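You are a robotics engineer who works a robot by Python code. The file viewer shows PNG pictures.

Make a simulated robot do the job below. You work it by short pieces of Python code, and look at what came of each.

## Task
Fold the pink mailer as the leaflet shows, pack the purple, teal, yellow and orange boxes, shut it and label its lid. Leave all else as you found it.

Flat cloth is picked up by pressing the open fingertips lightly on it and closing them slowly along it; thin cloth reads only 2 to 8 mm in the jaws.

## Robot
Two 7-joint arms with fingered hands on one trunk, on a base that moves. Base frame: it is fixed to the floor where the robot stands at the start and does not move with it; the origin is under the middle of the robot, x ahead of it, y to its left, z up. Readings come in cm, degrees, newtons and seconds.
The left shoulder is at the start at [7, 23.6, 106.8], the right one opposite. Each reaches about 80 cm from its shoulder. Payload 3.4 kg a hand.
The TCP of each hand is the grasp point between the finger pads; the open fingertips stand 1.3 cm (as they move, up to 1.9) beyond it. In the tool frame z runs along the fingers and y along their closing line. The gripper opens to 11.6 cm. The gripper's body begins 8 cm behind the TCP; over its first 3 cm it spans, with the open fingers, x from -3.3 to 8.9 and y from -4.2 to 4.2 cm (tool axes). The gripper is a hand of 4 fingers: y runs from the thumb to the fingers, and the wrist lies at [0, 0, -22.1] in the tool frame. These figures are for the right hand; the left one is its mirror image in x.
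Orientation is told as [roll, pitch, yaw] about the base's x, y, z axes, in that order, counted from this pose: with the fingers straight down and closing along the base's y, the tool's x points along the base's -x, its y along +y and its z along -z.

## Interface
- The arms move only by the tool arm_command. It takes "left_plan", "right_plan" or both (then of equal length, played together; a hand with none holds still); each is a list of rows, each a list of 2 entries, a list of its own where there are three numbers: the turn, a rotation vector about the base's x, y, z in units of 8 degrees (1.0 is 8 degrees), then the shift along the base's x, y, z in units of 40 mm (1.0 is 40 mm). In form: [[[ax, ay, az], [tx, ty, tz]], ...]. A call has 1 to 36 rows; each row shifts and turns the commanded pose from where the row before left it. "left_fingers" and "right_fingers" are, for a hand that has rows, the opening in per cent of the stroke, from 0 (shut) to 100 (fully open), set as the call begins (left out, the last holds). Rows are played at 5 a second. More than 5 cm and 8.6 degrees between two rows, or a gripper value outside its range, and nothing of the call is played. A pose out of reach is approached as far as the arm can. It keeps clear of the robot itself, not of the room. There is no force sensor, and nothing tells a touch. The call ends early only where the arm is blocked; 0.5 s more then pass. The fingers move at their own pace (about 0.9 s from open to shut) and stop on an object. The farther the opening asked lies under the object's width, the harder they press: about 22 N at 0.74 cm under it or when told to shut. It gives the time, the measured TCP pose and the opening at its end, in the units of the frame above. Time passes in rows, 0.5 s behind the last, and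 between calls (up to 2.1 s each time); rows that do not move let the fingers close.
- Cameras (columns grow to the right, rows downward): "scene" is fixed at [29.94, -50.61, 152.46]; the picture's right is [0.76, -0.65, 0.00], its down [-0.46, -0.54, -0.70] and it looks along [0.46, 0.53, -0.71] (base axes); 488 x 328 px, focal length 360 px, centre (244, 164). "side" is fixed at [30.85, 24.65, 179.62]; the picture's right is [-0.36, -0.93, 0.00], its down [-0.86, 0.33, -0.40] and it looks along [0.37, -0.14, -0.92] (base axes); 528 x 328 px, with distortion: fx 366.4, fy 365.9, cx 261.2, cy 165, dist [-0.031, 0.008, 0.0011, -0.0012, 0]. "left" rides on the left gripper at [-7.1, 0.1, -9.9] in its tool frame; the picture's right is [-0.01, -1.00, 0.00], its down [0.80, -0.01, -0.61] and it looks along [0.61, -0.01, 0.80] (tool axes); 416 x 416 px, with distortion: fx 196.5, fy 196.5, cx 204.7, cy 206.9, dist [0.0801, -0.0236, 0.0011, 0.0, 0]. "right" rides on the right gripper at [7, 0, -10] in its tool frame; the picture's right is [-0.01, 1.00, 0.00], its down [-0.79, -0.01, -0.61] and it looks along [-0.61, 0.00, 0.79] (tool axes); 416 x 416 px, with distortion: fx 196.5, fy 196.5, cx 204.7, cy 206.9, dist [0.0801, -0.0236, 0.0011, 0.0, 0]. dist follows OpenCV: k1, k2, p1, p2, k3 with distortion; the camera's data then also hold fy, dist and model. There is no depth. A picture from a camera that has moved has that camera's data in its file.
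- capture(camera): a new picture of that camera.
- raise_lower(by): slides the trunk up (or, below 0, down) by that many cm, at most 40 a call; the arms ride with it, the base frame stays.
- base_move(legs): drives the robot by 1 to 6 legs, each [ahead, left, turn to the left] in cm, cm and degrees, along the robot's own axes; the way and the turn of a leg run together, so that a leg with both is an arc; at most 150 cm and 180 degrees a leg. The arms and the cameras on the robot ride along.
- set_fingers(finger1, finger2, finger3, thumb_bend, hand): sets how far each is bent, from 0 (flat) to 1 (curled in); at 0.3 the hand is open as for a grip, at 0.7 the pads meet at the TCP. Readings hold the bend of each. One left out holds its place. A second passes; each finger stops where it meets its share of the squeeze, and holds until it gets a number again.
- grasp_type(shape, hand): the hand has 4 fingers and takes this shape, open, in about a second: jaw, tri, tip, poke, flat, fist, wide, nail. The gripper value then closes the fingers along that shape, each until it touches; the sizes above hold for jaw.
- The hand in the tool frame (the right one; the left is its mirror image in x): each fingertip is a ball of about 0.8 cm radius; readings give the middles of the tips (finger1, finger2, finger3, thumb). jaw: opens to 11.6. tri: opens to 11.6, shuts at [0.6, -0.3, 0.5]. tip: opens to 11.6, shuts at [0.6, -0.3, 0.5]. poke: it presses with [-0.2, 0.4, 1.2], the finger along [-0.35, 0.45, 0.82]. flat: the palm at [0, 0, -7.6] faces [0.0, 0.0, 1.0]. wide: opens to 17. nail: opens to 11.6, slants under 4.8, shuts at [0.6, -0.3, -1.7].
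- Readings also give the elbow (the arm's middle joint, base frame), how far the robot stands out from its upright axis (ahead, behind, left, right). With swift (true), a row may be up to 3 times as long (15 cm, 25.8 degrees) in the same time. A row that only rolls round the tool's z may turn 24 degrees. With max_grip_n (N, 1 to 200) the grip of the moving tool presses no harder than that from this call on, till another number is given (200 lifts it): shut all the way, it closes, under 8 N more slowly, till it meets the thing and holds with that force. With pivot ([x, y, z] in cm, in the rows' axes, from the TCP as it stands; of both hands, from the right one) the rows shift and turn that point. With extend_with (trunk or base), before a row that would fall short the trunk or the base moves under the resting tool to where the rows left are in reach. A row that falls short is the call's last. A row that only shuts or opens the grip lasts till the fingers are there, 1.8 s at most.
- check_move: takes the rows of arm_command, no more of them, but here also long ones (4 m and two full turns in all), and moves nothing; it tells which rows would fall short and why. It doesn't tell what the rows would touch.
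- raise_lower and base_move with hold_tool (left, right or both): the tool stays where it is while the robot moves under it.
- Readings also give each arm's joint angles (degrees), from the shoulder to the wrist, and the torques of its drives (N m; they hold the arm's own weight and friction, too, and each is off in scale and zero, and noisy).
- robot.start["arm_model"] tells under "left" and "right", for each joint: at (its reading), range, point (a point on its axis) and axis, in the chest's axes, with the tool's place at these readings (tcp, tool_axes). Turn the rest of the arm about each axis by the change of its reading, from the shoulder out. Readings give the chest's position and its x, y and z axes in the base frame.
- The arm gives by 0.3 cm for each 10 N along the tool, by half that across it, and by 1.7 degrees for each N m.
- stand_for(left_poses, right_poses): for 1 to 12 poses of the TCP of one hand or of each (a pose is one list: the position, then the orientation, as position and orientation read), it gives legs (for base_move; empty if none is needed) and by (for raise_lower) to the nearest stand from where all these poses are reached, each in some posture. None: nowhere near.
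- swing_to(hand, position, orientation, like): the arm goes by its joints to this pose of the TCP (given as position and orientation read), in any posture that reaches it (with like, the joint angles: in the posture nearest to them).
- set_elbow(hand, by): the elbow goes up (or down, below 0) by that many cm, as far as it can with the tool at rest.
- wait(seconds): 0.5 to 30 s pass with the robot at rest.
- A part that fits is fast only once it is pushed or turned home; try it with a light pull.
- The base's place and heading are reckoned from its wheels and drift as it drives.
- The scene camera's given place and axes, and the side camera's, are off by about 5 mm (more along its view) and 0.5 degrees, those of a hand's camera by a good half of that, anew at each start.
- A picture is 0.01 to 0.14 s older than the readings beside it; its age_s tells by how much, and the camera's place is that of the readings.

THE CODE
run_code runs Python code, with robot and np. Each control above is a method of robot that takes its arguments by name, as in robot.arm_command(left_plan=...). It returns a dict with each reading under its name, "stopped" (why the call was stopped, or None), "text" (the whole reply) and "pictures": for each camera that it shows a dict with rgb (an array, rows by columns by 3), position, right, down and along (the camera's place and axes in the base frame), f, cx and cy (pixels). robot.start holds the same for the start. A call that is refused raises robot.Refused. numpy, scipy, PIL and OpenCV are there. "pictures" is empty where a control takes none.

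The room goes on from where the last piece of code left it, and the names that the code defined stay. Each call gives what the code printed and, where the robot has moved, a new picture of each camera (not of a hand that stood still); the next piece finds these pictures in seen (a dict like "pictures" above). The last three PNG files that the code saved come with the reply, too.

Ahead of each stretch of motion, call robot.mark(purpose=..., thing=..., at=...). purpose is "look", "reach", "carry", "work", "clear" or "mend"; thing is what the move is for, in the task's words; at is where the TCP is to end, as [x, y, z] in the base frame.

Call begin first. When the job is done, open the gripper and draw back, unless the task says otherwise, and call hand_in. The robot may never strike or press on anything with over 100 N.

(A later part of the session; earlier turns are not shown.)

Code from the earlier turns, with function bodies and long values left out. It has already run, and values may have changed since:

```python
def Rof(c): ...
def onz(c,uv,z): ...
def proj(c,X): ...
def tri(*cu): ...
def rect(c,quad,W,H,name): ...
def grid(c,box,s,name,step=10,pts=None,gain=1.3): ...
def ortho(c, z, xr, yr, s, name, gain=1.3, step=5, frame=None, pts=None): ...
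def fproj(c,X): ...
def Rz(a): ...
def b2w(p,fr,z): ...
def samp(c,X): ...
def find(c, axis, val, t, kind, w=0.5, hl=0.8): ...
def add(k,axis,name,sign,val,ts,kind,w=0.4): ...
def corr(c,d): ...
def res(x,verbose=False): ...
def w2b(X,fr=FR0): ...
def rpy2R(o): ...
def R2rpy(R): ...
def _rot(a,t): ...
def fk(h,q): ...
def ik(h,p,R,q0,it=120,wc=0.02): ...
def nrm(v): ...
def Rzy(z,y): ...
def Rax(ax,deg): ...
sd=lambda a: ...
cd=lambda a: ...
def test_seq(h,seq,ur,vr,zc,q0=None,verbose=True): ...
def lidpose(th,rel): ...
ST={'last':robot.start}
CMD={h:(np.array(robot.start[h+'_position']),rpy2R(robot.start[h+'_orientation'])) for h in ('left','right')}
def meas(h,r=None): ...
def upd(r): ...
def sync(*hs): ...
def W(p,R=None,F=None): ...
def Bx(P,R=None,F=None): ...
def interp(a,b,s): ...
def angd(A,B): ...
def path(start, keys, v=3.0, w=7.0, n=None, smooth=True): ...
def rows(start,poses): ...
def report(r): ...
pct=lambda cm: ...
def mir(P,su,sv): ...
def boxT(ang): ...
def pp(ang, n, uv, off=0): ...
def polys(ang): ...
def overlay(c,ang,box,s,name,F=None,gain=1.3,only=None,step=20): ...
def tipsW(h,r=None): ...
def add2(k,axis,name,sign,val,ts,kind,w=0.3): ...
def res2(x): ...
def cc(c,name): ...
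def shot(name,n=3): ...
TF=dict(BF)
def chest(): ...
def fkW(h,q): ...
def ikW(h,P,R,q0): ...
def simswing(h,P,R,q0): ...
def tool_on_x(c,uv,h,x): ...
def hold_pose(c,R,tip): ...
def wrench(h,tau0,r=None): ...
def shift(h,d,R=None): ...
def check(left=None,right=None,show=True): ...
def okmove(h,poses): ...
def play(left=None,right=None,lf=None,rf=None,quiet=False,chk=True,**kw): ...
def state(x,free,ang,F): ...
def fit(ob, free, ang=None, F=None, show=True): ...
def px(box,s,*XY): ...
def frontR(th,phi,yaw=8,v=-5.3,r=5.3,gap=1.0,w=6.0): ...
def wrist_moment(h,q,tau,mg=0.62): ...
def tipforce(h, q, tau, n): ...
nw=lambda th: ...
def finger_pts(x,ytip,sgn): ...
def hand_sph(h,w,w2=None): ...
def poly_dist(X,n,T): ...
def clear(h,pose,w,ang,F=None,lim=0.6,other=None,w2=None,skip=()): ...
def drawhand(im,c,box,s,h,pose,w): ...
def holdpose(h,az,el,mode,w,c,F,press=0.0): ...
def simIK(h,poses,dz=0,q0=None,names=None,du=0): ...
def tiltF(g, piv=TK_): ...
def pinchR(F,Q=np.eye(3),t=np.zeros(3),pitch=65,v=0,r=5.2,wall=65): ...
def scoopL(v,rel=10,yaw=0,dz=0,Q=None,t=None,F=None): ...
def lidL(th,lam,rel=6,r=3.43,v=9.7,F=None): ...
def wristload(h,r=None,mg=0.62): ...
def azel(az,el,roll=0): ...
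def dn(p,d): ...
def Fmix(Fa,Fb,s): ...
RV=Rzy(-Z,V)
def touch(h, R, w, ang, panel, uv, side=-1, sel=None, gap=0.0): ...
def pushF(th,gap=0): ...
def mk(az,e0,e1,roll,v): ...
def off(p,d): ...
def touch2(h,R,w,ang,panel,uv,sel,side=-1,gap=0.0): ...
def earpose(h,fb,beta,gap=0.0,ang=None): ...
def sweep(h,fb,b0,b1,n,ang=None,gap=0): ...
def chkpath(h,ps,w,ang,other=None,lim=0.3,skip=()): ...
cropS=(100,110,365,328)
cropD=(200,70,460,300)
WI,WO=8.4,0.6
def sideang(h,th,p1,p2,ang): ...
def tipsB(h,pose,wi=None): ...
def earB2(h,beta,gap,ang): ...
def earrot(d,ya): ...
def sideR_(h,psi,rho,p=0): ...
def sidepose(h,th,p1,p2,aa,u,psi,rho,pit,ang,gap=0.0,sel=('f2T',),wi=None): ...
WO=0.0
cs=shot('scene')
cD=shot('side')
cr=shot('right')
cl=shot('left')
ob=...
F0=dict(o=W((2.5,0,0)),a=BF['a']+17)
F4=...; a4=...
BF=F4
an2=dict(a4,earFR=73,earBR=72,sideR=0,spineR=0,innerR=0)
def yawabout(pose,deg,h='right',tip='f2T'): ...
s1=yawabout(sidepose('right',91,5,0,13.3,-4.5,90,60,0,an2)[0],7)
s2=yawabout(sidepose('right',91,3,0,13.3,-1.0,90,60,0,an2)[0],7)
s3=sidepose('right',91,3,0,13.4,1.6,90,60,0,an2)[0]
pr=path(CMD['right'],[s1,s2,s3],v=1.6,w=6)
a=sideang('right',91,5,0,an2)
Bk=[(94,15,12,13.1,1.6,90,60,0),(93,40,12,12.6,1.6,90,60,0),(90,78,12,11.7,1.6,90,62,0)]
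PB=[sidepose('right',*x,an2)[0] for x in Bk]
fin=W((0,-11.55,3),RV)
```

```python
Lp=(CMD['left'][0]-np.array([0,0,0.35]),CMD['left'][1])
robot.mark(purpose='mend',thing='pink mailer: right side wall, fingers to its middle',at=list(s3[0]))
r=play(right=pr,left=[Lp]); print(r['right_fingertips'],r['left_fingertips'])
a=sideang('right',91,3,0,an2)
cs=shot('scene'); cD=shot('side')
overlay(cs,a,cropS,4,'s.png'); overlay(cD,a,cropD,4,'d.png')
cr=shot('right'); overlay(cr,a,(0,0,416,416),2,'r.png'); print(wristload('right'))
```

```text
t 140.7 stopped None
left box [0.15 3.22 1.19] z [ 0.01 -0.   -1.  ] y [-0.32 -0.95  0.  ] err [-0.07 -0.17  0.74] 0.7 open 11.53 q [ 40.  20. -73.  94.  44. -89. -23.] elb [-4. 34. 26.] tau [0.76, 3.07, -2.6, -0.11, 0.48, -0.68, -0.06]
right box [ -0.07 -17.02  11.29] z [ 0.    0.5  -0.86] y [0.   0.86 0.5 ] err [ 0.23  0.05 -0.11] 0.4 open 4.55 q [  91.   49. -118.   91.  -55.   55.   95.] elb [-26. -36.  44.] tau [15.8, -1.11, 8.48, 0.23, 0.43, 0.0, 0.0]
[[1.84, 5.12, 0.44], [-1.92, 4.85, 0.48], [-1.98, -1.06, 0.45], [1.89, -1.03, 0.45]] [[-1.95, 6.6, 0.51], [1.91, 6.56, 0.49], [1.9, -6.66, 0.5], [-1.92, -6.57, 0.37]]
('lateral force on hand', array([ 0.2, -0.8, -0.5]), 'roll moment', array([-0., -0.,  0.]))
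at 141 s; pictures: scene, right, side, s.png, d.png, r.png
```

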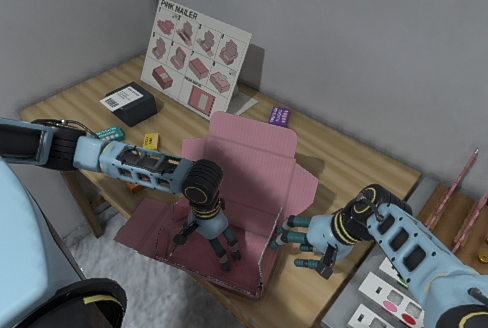

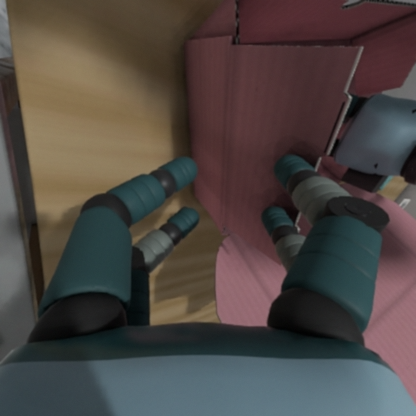

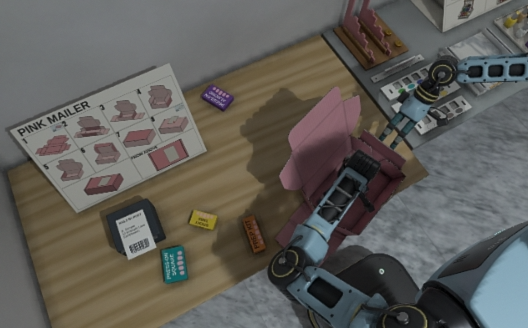

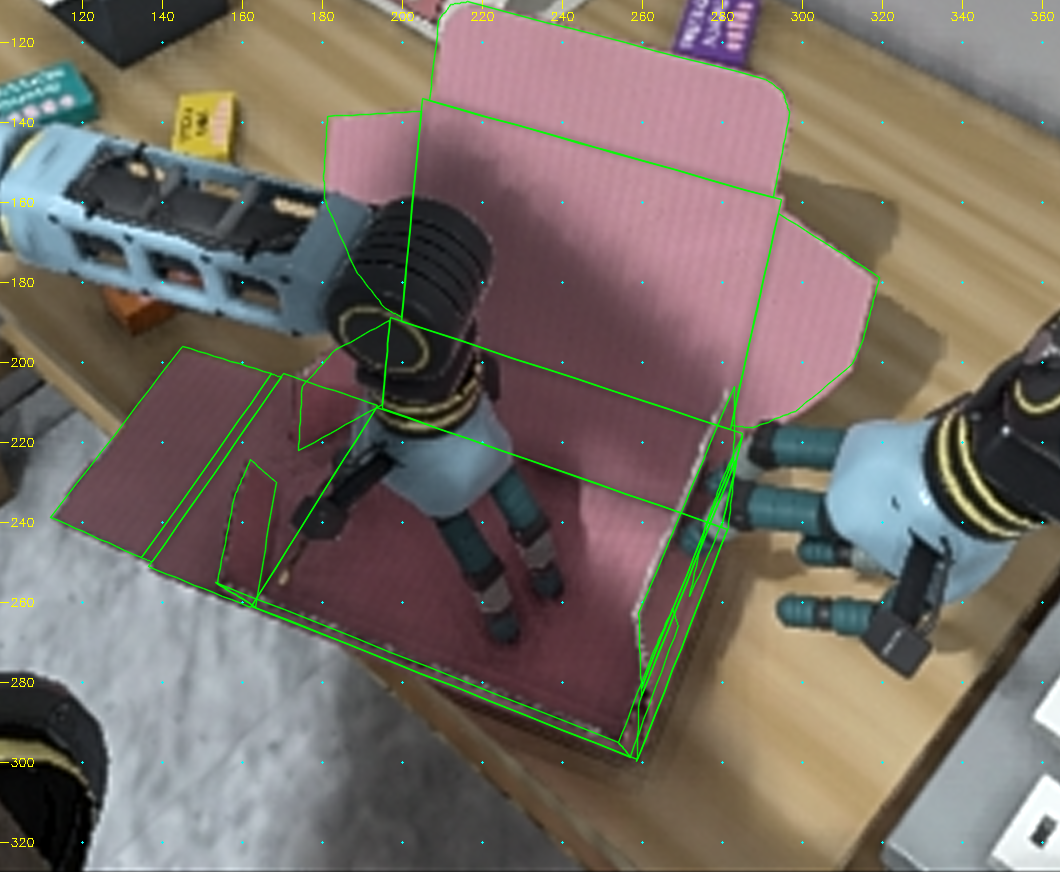

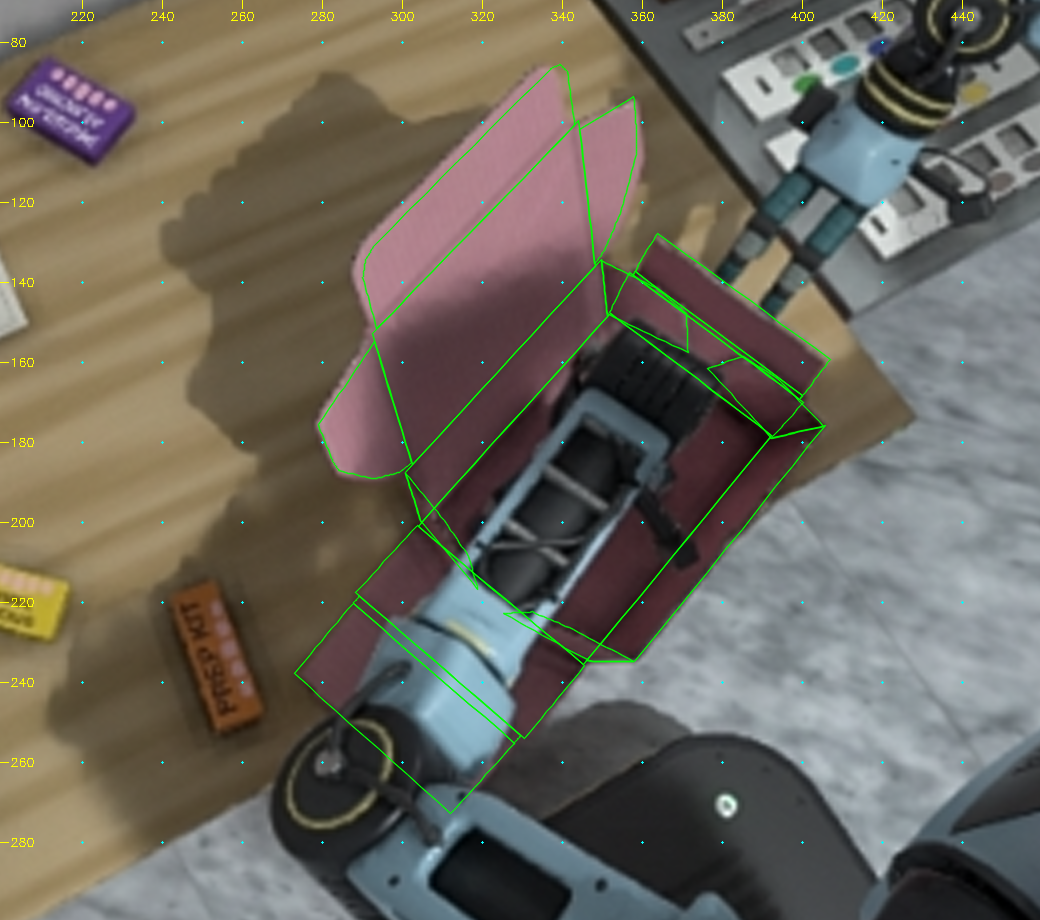

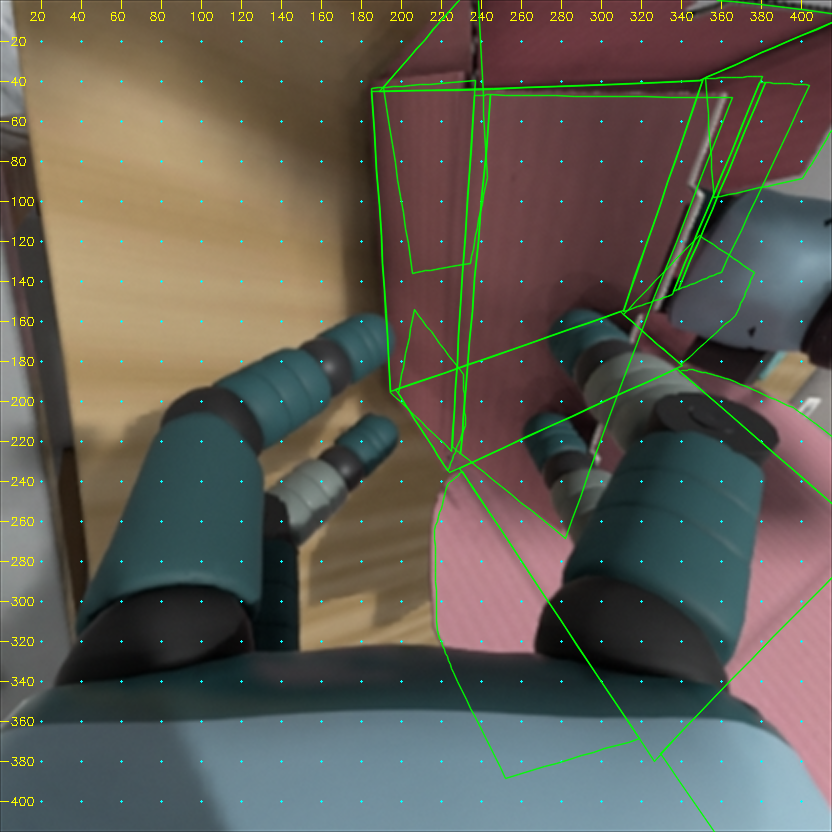

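```python
pr=path(CMD['right'],PB[:2],v=1.1)
robot.mark(purpose='work',thing='pink mailer: right inner wall',at=list(PB[1][0]))
r=play(right=pr); print(r['right_fingertips'],r['left_fingertips'])
a=sideang('right',93,40,12,an2)
cs=shot('scene'); cD=shot('side')
overlay(cs,a,cropS,4,'s.png'); overlay(cD,a,cropD,4,'d.png')
cr=shot('right'); overlay(cr,a,(0,0,416,330),3,'r.png',only=['base','sideR','spineR','innerR','front']); print(wristload('right'))
```

```text
t 142.6 stopped None
left box [0.14 3.24 1.19] z [ 0.01 -0.   -1.  ] y [-0.32 -0.95  0.  ] err [-0.08 -0.16  0.74] 0.8 open 11.5 q [ 40.  20. -73.  94.  44. -89. -23.] elb [-4. 34. 26.] tau [0.78, 3.22, -2.15, 0.01, 0.7, -0.62, -0.1]
right box [ -0.11 -12.33   9.04] z [ 0.01  0.51 -0.86] y [0.   0.86 0.51] err [ 0.19 -0.11 -0.06] 0.5 open 4.53 q [  88.   44. -119.   93.  -58.   48.  101.] elb [-24. -35.  43.] tau [16.09, -0.17, 7.16, 0.7, 0.22, -0.07, 0.04]
[[1.95, 4.99, 0.47], [-1.94, 5.1, 0.44], [-1.98, -1.06, 0.45], [1.89, -1.03, 0.45]] [[-1.95, 6.6, 0.51], [1.91, 6.56, 0.49], [1.9, -6.66, 0.5], [-1.92, -6.57, 0.37]]
('lateral force on hand', array([-0.1,  0.2,  0.1]), 'roll moment', array([-0.  , -0.02,  0.03]))
at 143 s; pictures: scene, right, side, s.png, d.png, r.png
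```

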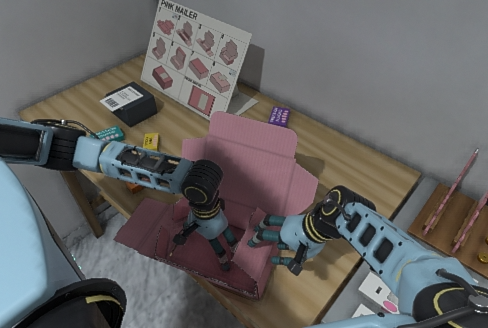

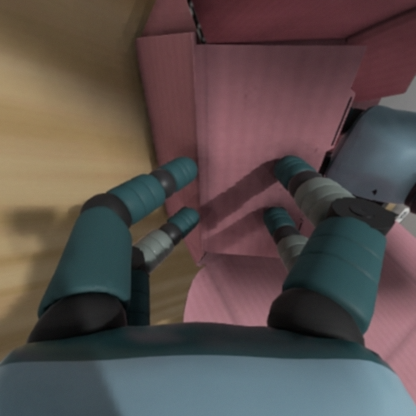

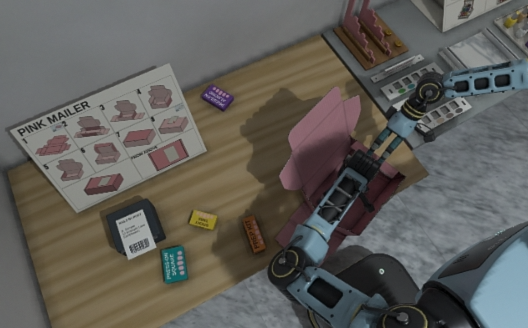

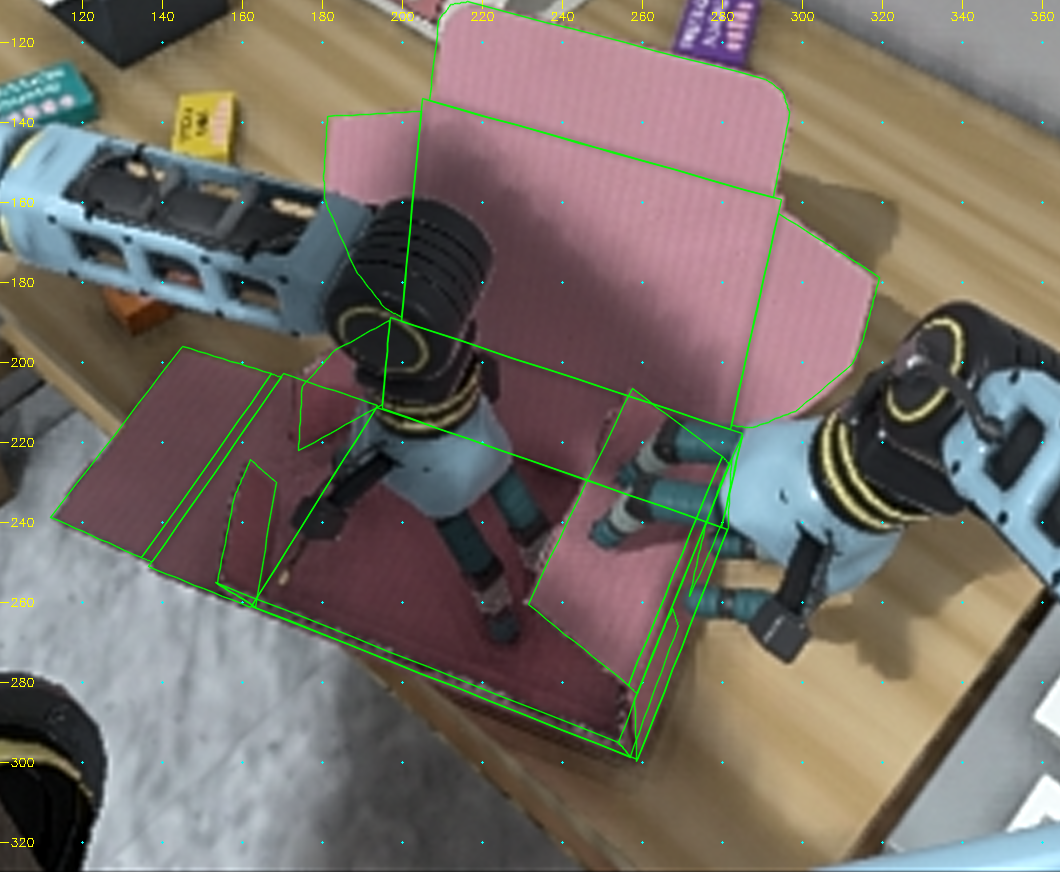

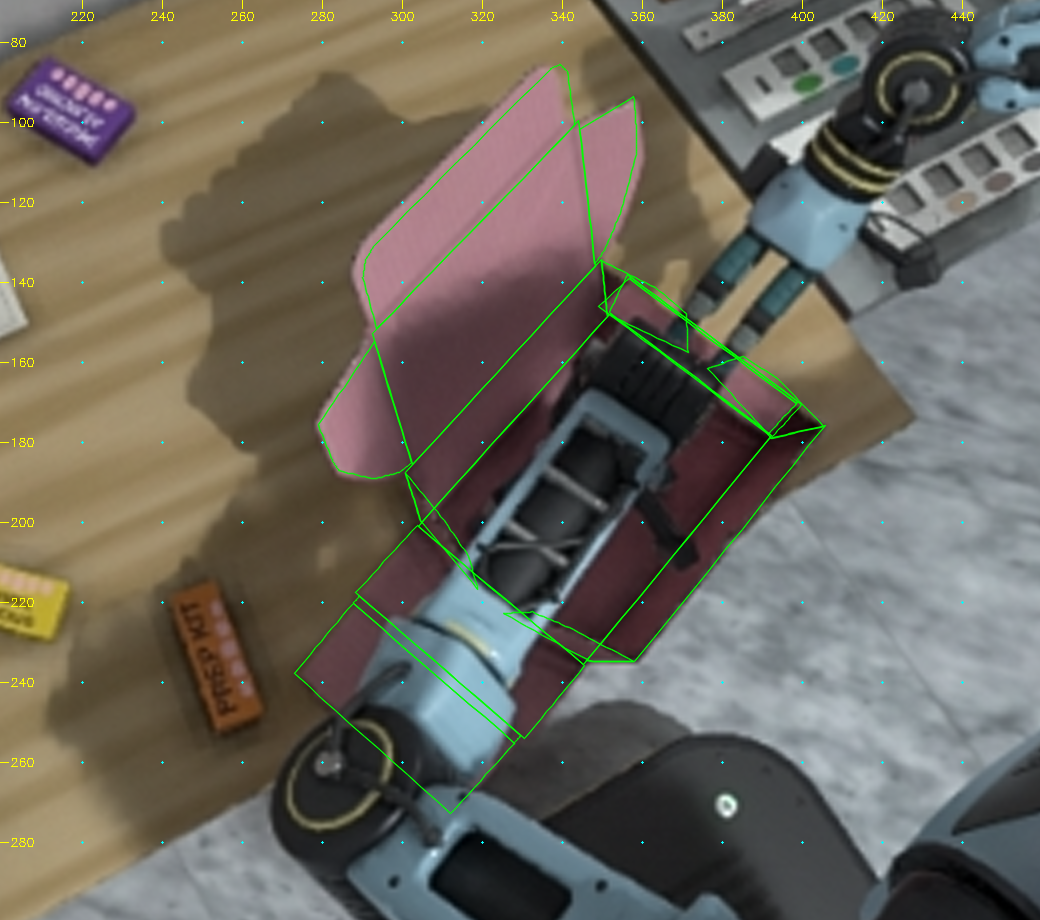

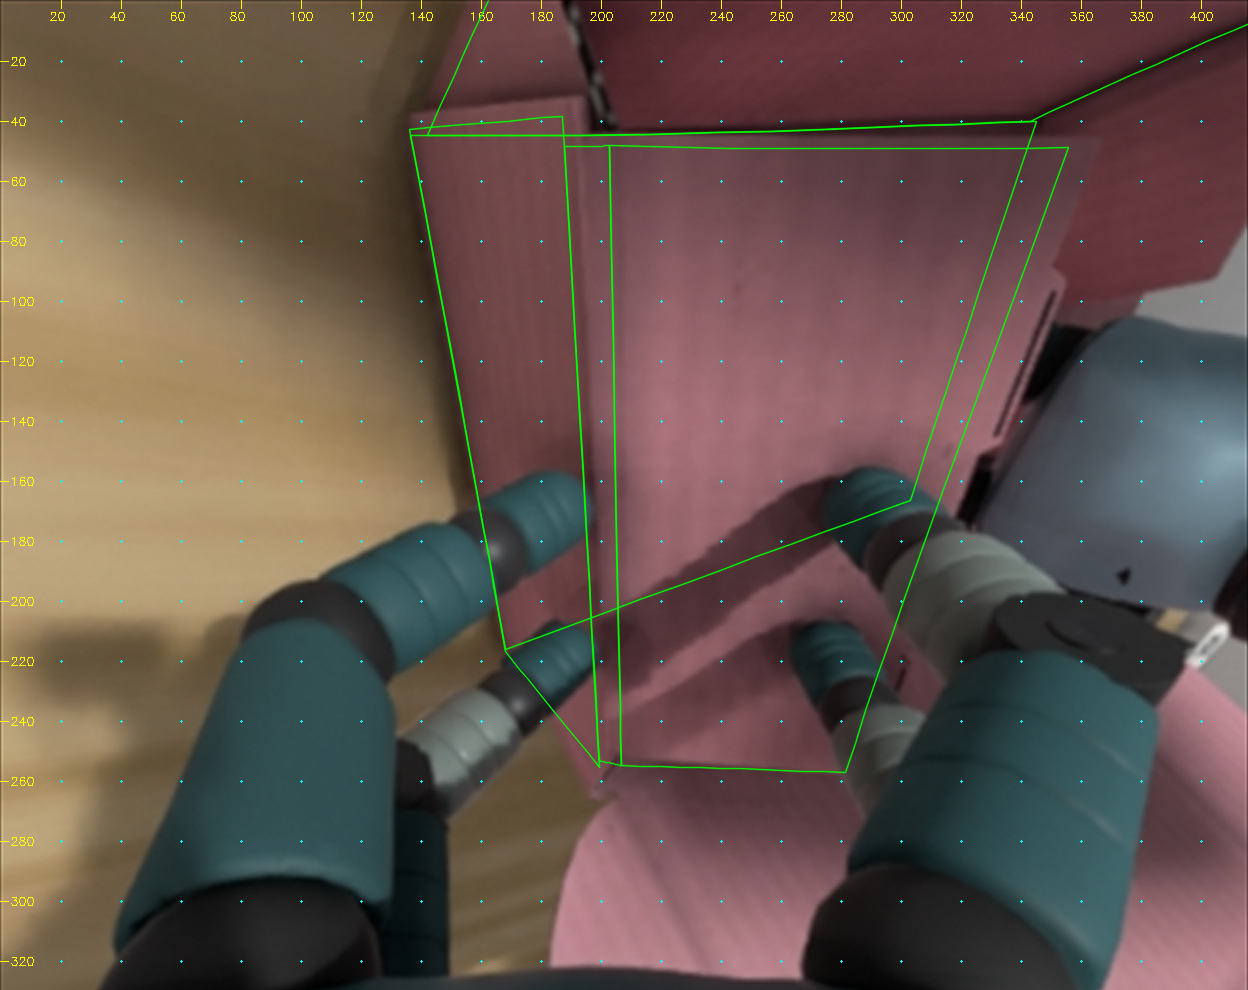

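```python
def backpose(h,z,lean,r=12.85,u=-0.3,yo=-1.0):
    s=1 if h=='left' else -1; R=sideR_(h,90,90-lean,0); return W(np.array([u,s*r,z])-R@np.array([0,yo,0.5]),R)
K=[backpose('right',6.2,30,12.9),backpose('right',4.8,23),backpose('right',3.9,11),backpose('right',3.6,0)]
pr=path(CMD['right'],K,v=1.0,w=5); print(len(pr))
for p in pr: print(tipsB('right',p),clear('right',p,WI,sideang('right',90,90,40,an2),lim=1.0,w2=0.3,other=(CMD['left'],11.6),skip=('innerR','spineR','earFR','earBR')))
robot.mark(purpose='work',thing='pink mailer: right inner wall',at=list(K[-1][0]))
r=play(right=pr); print(r['right_fingertips'],r['left_fingertips'])
a=sideang('right',90,85,52,an2)
cs=shot('scene'); cl=shot('left')
overlay(cs,a,(190,180,320,310),8,'s.png',only=['base','sideR','spineR','innerR','front','back']); overlay(cl,a,(0,0,416,416),2,'l.png')
cr=shot('right'); overlay(cr,a,(0,0,416,330),3,'r.png',only=['base','sideR','spineR','innerR','front']); print(wristload('right'))
```

```text
9
{'f1': [-2.2, -7.7, 10.3], 'f2': [1.6, -7.7, 10.3], 'f3': [1.6, -12.7, 7.4], 'th': [-2.2, -12.7, 7.4]} {'sideR': ('thT', 0.1)}
{'f1': [-2.2, -7.7, 9.4], 'f2': [1.6, -7.7, 9.4], 'f3': [1.6, -12.7, 6.5], 'th': [-2.2, -12.7, 6.5]} {'sideR': ('thT', 0.0)}
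{'f1': [-2.2, -7.5, 8.1], 'f2': [1.6, -7.5, 8.1], 'f3': [1.6, -12.7, 5.5], 'th': [-2.2, -12.7, 5.5]} {'sideR': ('f3T', 0.0)}
{'f1': [-2.2, -7.3, 7.0], 'f2': [1.6, -7.3, 7.0], 'f3': [1.6, -12.7, 4.8], 'th': [-2.2, -12.7, 4.8]} {'sideR': ('f3T', -0.0)}
{'f1': [-2.2, -7.1, 6.2], 'f2': [1.6, -7.1, 6.2], 'f3': [1.6, -12.7, 4.4], 'th': [-2.2, -12.7, 4.4]} {'sideR': ('thT', -0.0)}
{'f1': [-2.2, -7.0, 5.4], 'f2': [1.6, -7.0, 5.4], 'f3': [1.6, -12.7, 4.1], 'th': [-2.2, -12.7, 4.1]} {'sideR': ('thT', -0.0)}
{'f1': [-2.2, -6.9, 4.7], 'f2': [1.6, -6.9, 4.7], 'f3': [1.6, -12.7, 3.8], 'th': [-2.2, -12.7, 3.8]} {'sideR': ('thT', -0.0)}
{'f1': [-2.2, -6.9, 4.1], 'f2': [1.6, -6.9, 4.1], 'f3': [1.6, -12.7, 3.7], 'th': [-2.2, -12.7, 3.7]} {'sideR': ('thT', -0.0)}
{'f1': [-2.2, -6.8, 3.6], 'f2': [1.6, -6.8, 3.6], 'f3': [1.6, -12.6, 3.6], 'th': [-2.2, -12.6, 3.6]} {'sideR': ('thT', -0.0)}
STOPPED stopped in row 8 (right hand): the arm was blocked; the commanded pose is now the measured one
-0.31, 0.12]
right_elbow: [52.05, -53.26, 120.4]
right joints allow a turn about the tool's z of: [70.0, -290.0]
trunk travel left (down, up): [-72.7, 21.3]
robot x, y, heading: [16.77, -18.98, 8.2]
stands out: [51.7, 26.3, 36.9, 46.5]
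chest position: [16.96, -19.26, 122.19]
chest axes: [[0.9899, 0.1417, -0.0004], [-0.1417, 0.9899, 0.0008], [0.0005, -0.0007, 1.0]]
stopped in row 8 (right hand): the arm was blocked; the commanded pose is now the measured one
t 144.6 stopped stopped in row 8 (right hand): the arm was blocked; the commanded pose is now the measured one
left box [0.29 3.28 1.49] z [ 0.01 -0.   -1.  ] y [-0.31 -0.95  0.  ] err [ 0.07 -0.12  1.04] 1.1 open 11.54 q [ 40.  20. -73.  93.  43. -88. -23.] elb [-5. 34. 26.] tau [7.97, 0.22, 2.15, 2.27, -0.52, -0.33, 0.03]
right box [  0.12 -12.16   6.89] z [ 0.02  0.36 -0.93] y [-0.01  0.93  0.36] err [ 0.42  0.06 -2.21] 9.1 open 4.83 q [  90.   38. -123.   94.  -71.   45.  114.] elb [-22. -33.  44.] tau [13.71, 0.32, 4.47, -1.14, -0.69, -0.31, 0.12]
Traceback (most recent call last):
  File "code94", line 8, in <module>
    r=play(right=pr); print(r['right_fingertips'],r['left_fingertips'])
  File "code26", line 16, in play
    print('STOPPED',r['stopped']); print(r['text'][800:]); report(r); sync(*pl.keys()); raise RuntimeError('stopped')
                                                                                        ^^^^^^^^^^^^^^^^^^^^^^^^^^^^^
RuntimeError: stopped
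at 145 s; pictures: scene, right, side
```

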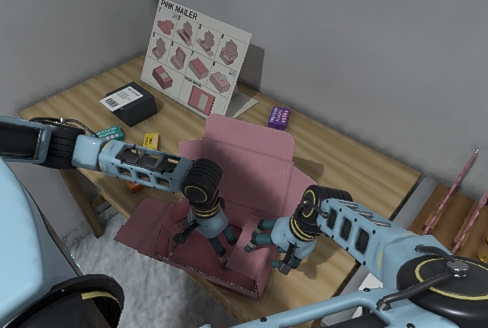

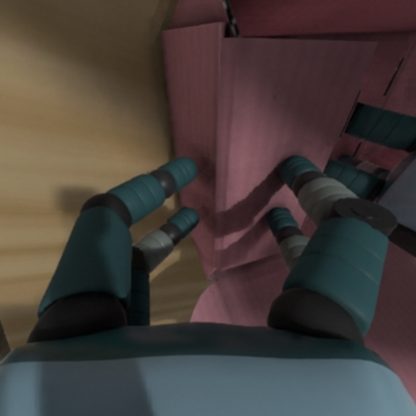

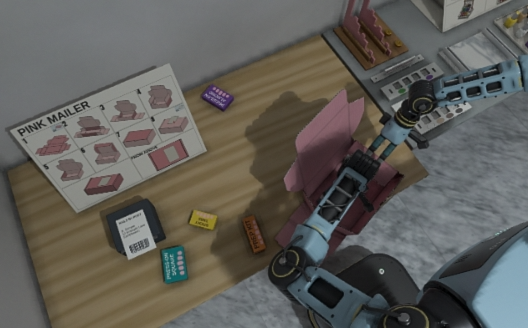

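```python
print(ST['last']['text'][:1500])
a=sideang('right',90,70,10,an2)
cs=shot('scene'); cl=shot('left'); cr=shot('right'); cD=shot('side')
grid(cs,(190,180,320,310),8,'s.png',step=10,gain=1.7); grid(cl,(0,0,416,416),2.5 if 0 else 2,'l.png',gain=1.7)
grid(cr,(140,0,416,310),4,'r.png',gain=1.9); print(wristload('right'),wristload('left',mg=0.85)); print(tipsB('right',meas('right')))
```

```text
clock: 144.6
left_position: [55.23, -10.51, 77.56]
left_orientation: [0.0, 0.7, -171.5]
left_opening: 11.54
left_shape: jaw
left_bend: [0.3, 0.3, 0.31, 0.3]
left_fingertips: [[-1.95, 6.6, 0.51], [1.86, 6.5, 0.48], [1.93, -6.44, 0.53], [-1.92, -6.52, 0.5]]
left_joint angles: [40.3, 19.6, -73.0, 92.7, 43.3, -88.4, -23.3]
left_joint torques: [7.97, 0.22, 2.15, 2.27, -0.52, -0.33, 0.03]
left_elbow: [36.87, 14.39, 102.09]
right_position: [62.04, -24.36, 82.96]
right_orientation: [21.0, -1.1, 26.7]
right_opening: 4.83
right_shape: fingers
right_bend: [0.39, 0.39, 0.69, 0.69]
right_fingertips: [[1.94, 5.33, 0.43], [-1.84, 5.28, 0.4], [-1.98, -1.06, 0.45], [1.89, -1.03, 0.45]]
right_joint angles: [89.5, 38.4, -123.0, 94.1, -70.7, 45.0, 113.7]
right_joint torques: [13.71, 0.32, 4.47, -1.14, -0.69, -0.31, 0.12]
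right_elbow: [52.05, -53.26, 120.4]
right joints allow a turn about the tool's z of: [70.0, -290.0]
trunk travel left (down, up): [-72.7, 21.3]
robot x, y, heading: [16.77, -18.98, 8.2]
stands out: [51.7, 26.3, 36.9, 46.5]
chest position: [16.96, -19.26, 122.19]
chest axes: [[0.9899, 0.1417, -0.0004], [-0.1417, 0.9899, 0.0008], [0.0005, -0.0007, 1.0]]
stopped in row 8 (right hand): the arm was blocked; the commanded pose is now the measured one
('lateral force on hand', array([-3.2,  4.6,  1.7]), 'roll moment', array([-0.  , -0.04,  0.11])) ('lateral force on hand', array([-2.1, -1.7, -0. ]), 'roll moment', array([ 0.  , -0.  , -0.03]))
{'f1': [-1.8, -7.3, 8.2], 'f2': [2.0, -7.3, 8.3], 'f3': [2.0, -12.7, 6.2], 'th': [-1.8, -12.7, 6.1]}
at 145 s; pictures: s.png, l.png, r.png
```

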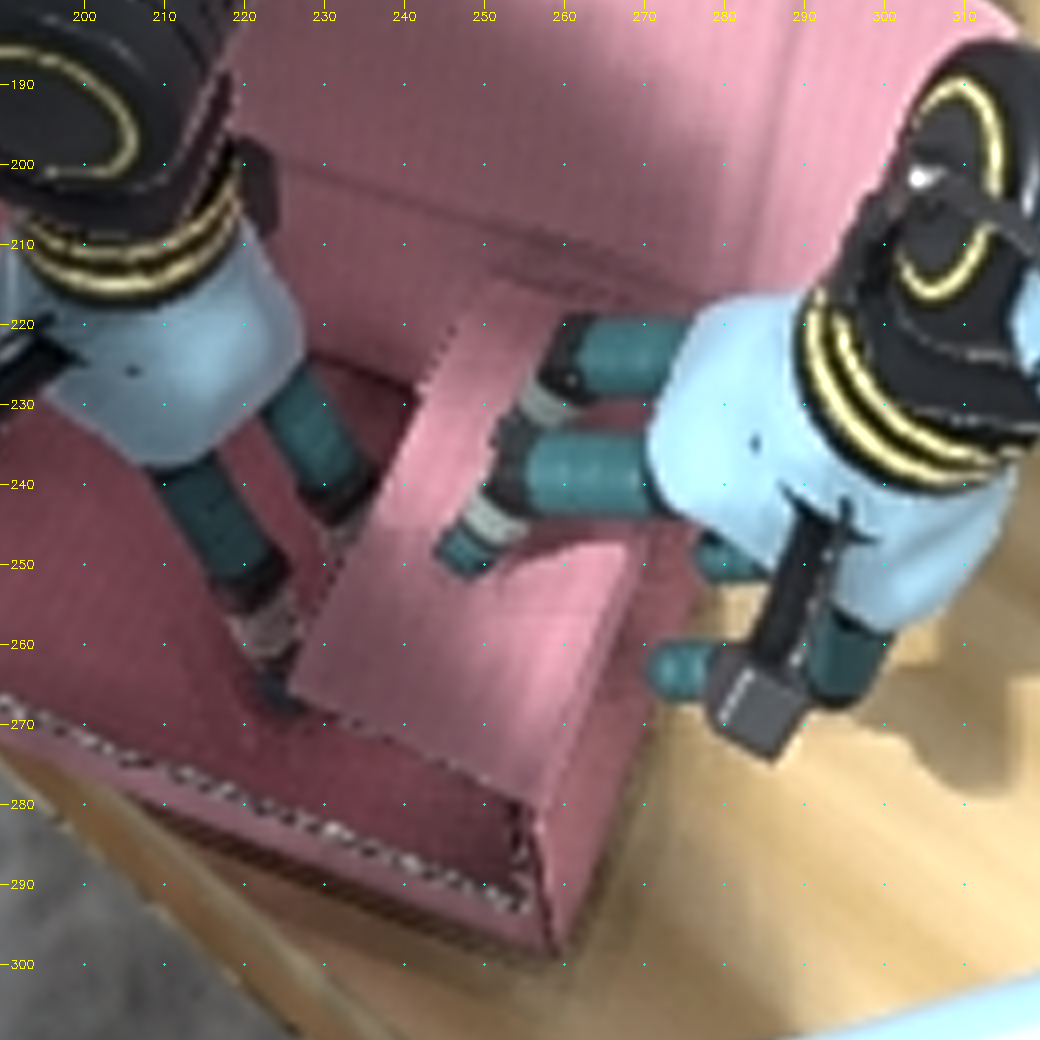

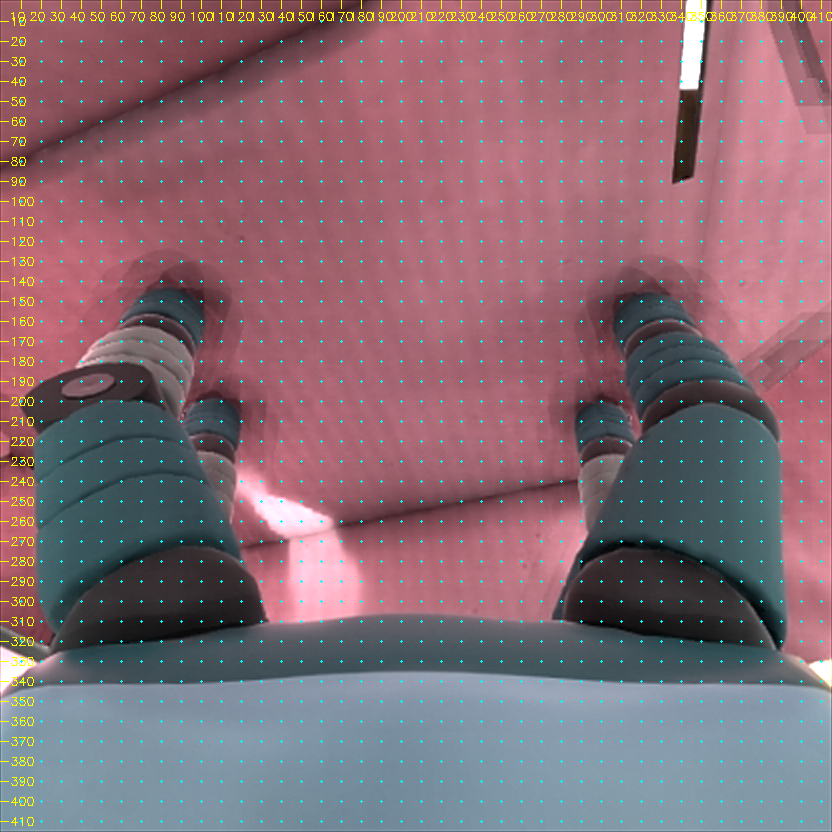

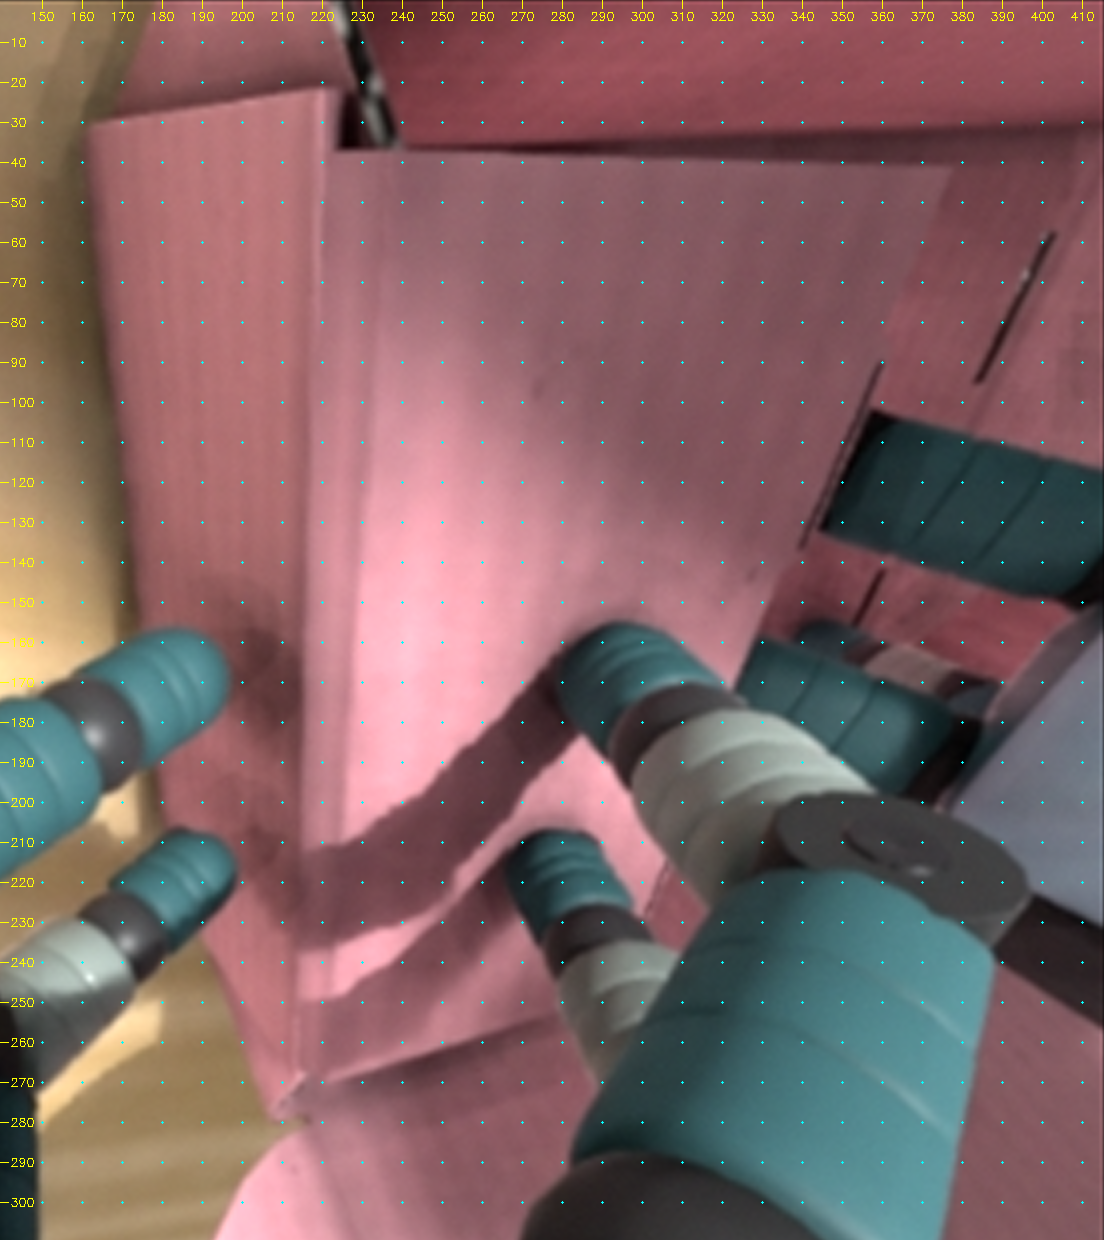

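```python
sync('left'); print(Bx(CMD['left'][0]),Bx(CMD['right'][0]))
ob=[(cr,'sideR',(-7.8,-11.92),(162,30)),(cr,'sideR',(-7.8,-18.87),(222,21)),(cr,'spineR',(-7.45,-18.87),(222.5,36.5)),(cr,'innerR',(-7.2,-26.5),(377,41)),(cr,'spineR',(7.45,-18.87),(215,268)),
    (cr,'sideR',((-7.8,-11.92),(7.8,-11.92)),[(169,100),(174,150)]),(cr,'innerR',((-7.45,-19.6),(7.45,-19.6)),[(234,70),(228,150),(226,200)]),(cr,'base',((-7.7,-11),(-7.7,11)),[(280,36.5),(400,31.5)]),
    (cs,'innerR',(-7.2,-26.5),(225.6,266)),(cs,'innerR',(7.2,-26.5),(249.5,213.5)),(cs,'sideR',(-7.8,-11.92),(259.3,299.5)),(cs,'sideR',(-7.8,-18.87),(257,282)),(cs,'front',(-14.62,-11.54),(255,293.5)),
    (cs,'lid',((14.62,-10),(14.62,10)),[(226,201),(270,214)]),(cs,'base',((7.7,-10),(7.7,10)),[(229,224.5),(240,228.3)]),
    (cr,'earFR',((-14.45,-11.54),(-14.2,-16.3)),[(225,1),(237,35)])]
a5,F5=fit(ob,['du','dv','dz','yaw','roll','front','back','sideR','spineR','innerR','earFR'],ang=sideang('right',90,70,10,an2))
overlay(cr,a5,(140,0,416,310),4,'r.png',gain=1.9,F=F5,only=['base','sideR','spineR','innerR','front','earFR','back','earBR'])
overlay(cD,a5,(330,120,420,210),10,'d.png',gain=2.6,F=F5,only=['base','sideR','spineR','innerR','front','earFR','back','earBR'],step=10)
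overlay(cl,a5,(0,150,130,370),5,'l.png',gain=2.2,F=F5,only=['innerR','back','earBR'],step=10)
```

```text
[0.29 3.28 1.49] [  0.12 -12.16   6.89]
{'du': (-0.01, 0.05), 'dv': (-0.14, 0.06), 'dz': (-0.14, 0.24), 'yaw': (-0.1, 0.27), 'roll': (-0.91, 1.13), 'front': (74.22, 1.73), 'back': (74.48, 3.1), 'sideR': (95.66, 1.17), 'spineR': (96.17, 6.12), 'innerR': (-18.63, 6.81), 'earFR': (112.8, 4.46)} res [-0.8  1.7  0.7  1.8 -0.3 -0.5  0.1 -0.9 -1.4  0.3 -0.   0.6  0.3  0.3 -1.3  1.2 -0.3 -2.1  0.9 -0.   0.8 -0.1  0.7 -0.3  2.  -0.1 -0.4 -0.5  0.5 -0.5 -0.5
  1.  -0.4]
at 145 s; pictures: r.png, d.png, l.png
```

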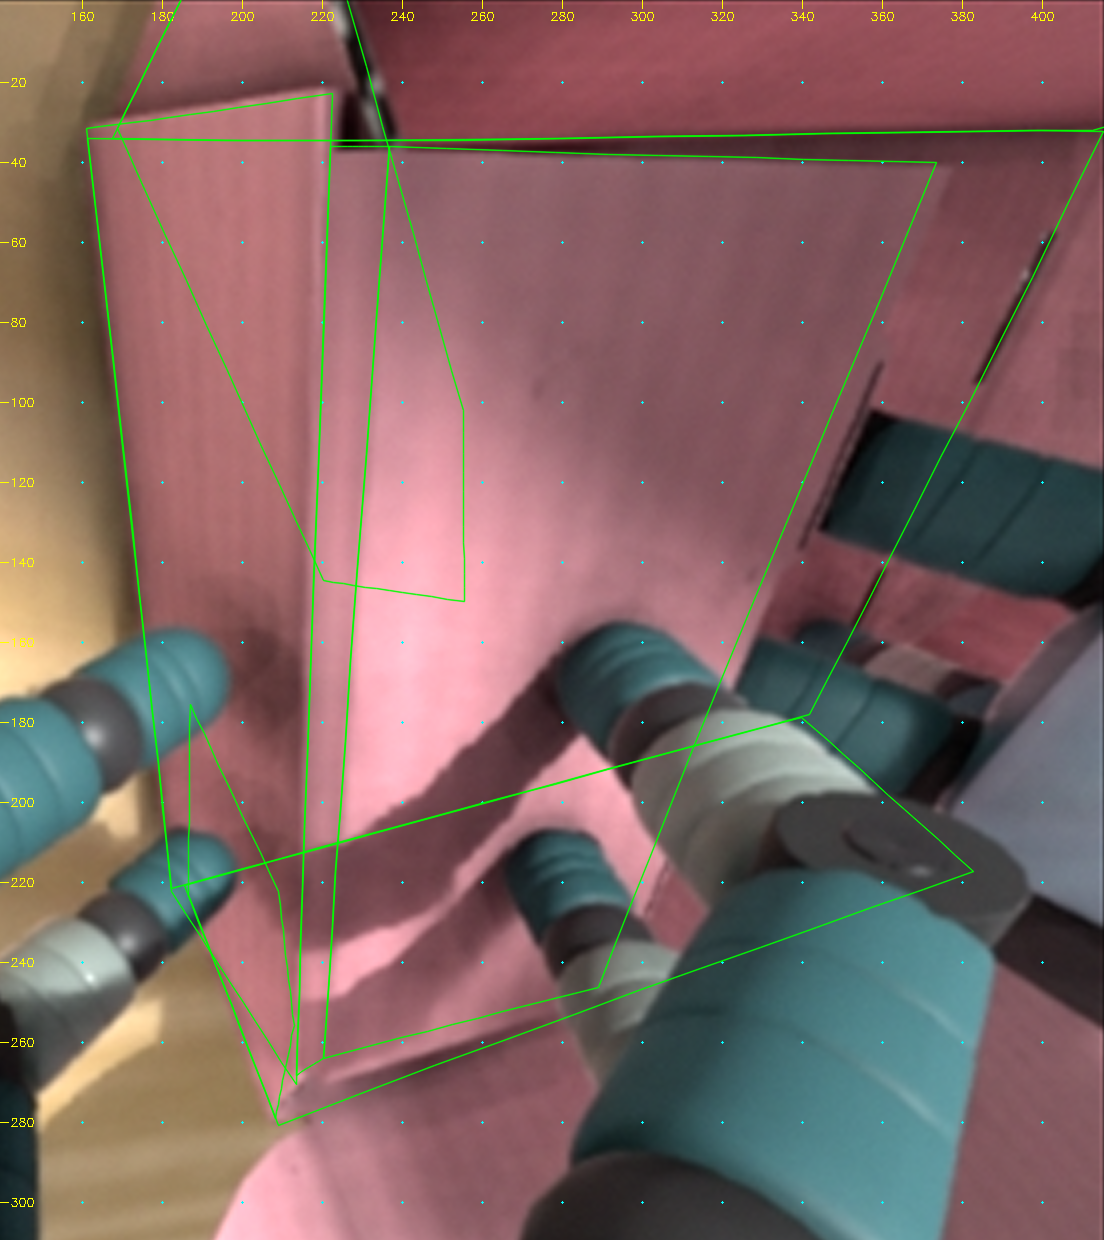

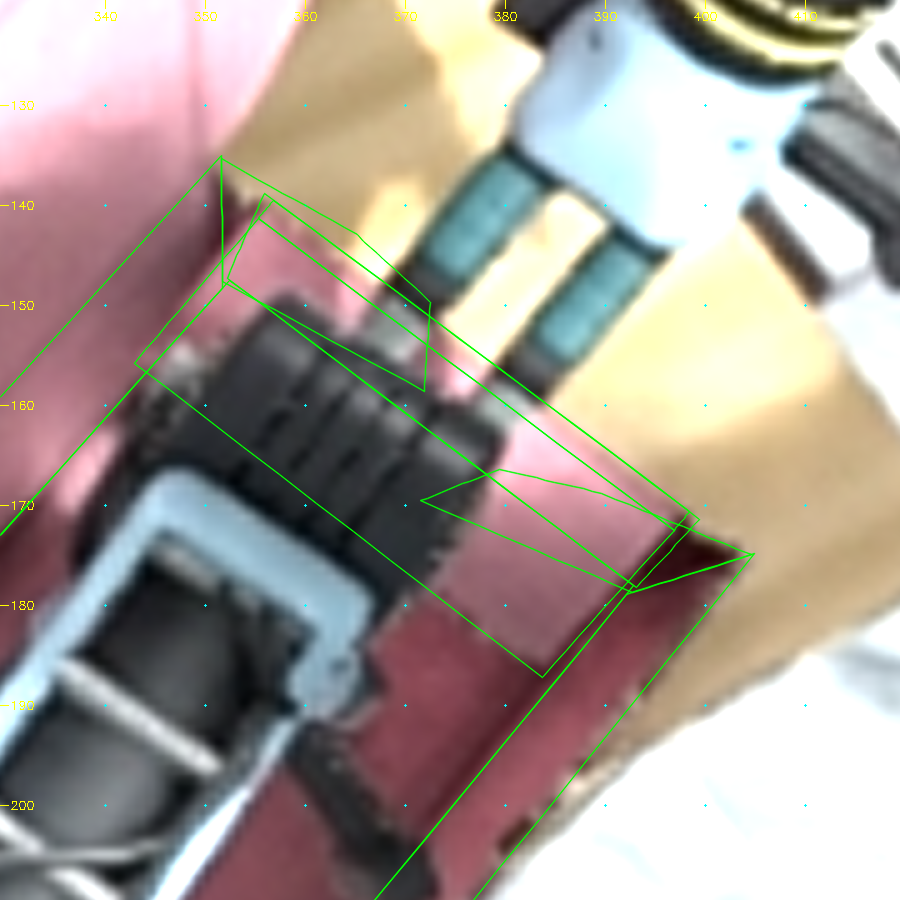

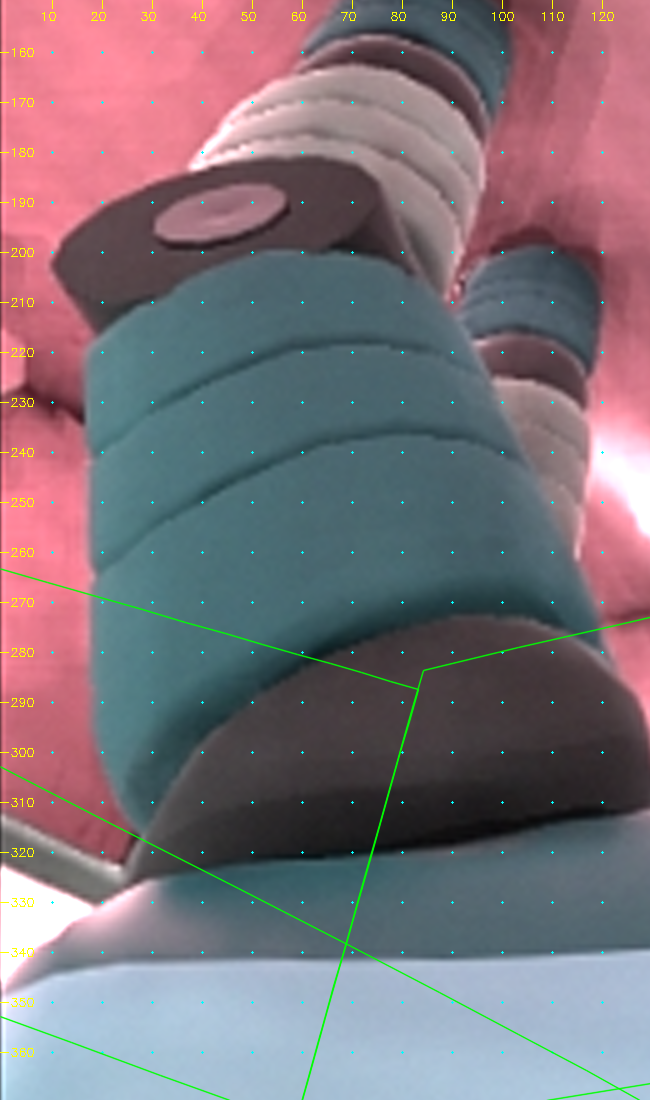

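```python
ob2=ob+[(cl,'earBR',(8.05,-18.86),(5,226)),(cl,'earBR',((8.05,-11.54),(8.05,-18.86)),[(16,232.5)]),(cl,'base',((7.7,-10),(7.7,10)),[(125,272),(285,240)])]
a5,F5=fit(ob2,['du','dv','yaw','front','back','sideR','spineR','innerR','earFR','earBR'],ang=dict(a5,earBR=115,_R=np.eye(3)),F=BF)
for n,uv in (('earFR',(-12.8,-18.86)),('earFR',(-14.2,-16.3)),('earBR',(14.2,-16.3)),('earBR',(8.05,-18.86)),('spineR',(0,-18.87)),('spineR',(0,-19.6)),('innerR',(0,-26.5))): print(n,uv,pp(a5,n,uv))
grid(cl,(0,170,80,280),9,'l.png',gain=2.0,step=10)
```

```text
{'du': (-0.01, 0.05), 'dv': (-0.14, 0.05), 'yaw': (-0.24, 0.28), 'front': (74.35, 1.52), 'back': (93.08, 21.71), 'sideR': (96.55, 0.51), 'spineR': (94.5, 6.24), 'innerR': (-17.03, 7.11), 'earFR': (115.42, 3.32), 'earBR': (81.26, 28.33)} res [-0.7  1.2  0.6  1.  -0.4 -1.2  0.1 -1.  -1.8 -0.3  0.   0.5  0.4  0.2 -1.4  1.2 -0.5 -2.2  0.9  0.   0.8 -0.2  0.8 -0.4  2.2  0.3 -0.2  5.9  7.7 -0.9 -0.8
  0.5 -0.3  4.5 11.5  4.4 -1.7 -1.4]
earFR (-12.8, -18.86) [-2.71 -8.4   6.69]
earFR (-14.2, -16.3) [-5.31 -9.5   7.42]
earBR (14.2, -16.3) [  2.65 -12.26   6.24]
earBR (8.05, -18.86) [  0.46 -12.65  -0.04]
spineR (0, -18.87) [  0.   -11.13   6.9 ]
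spineR (0, -19.6) [  0.   -10.41   6.76]
innerR (0, -26.5) [ 0.   -3.55  7.48]
at 145 s; pictures: l.png
```

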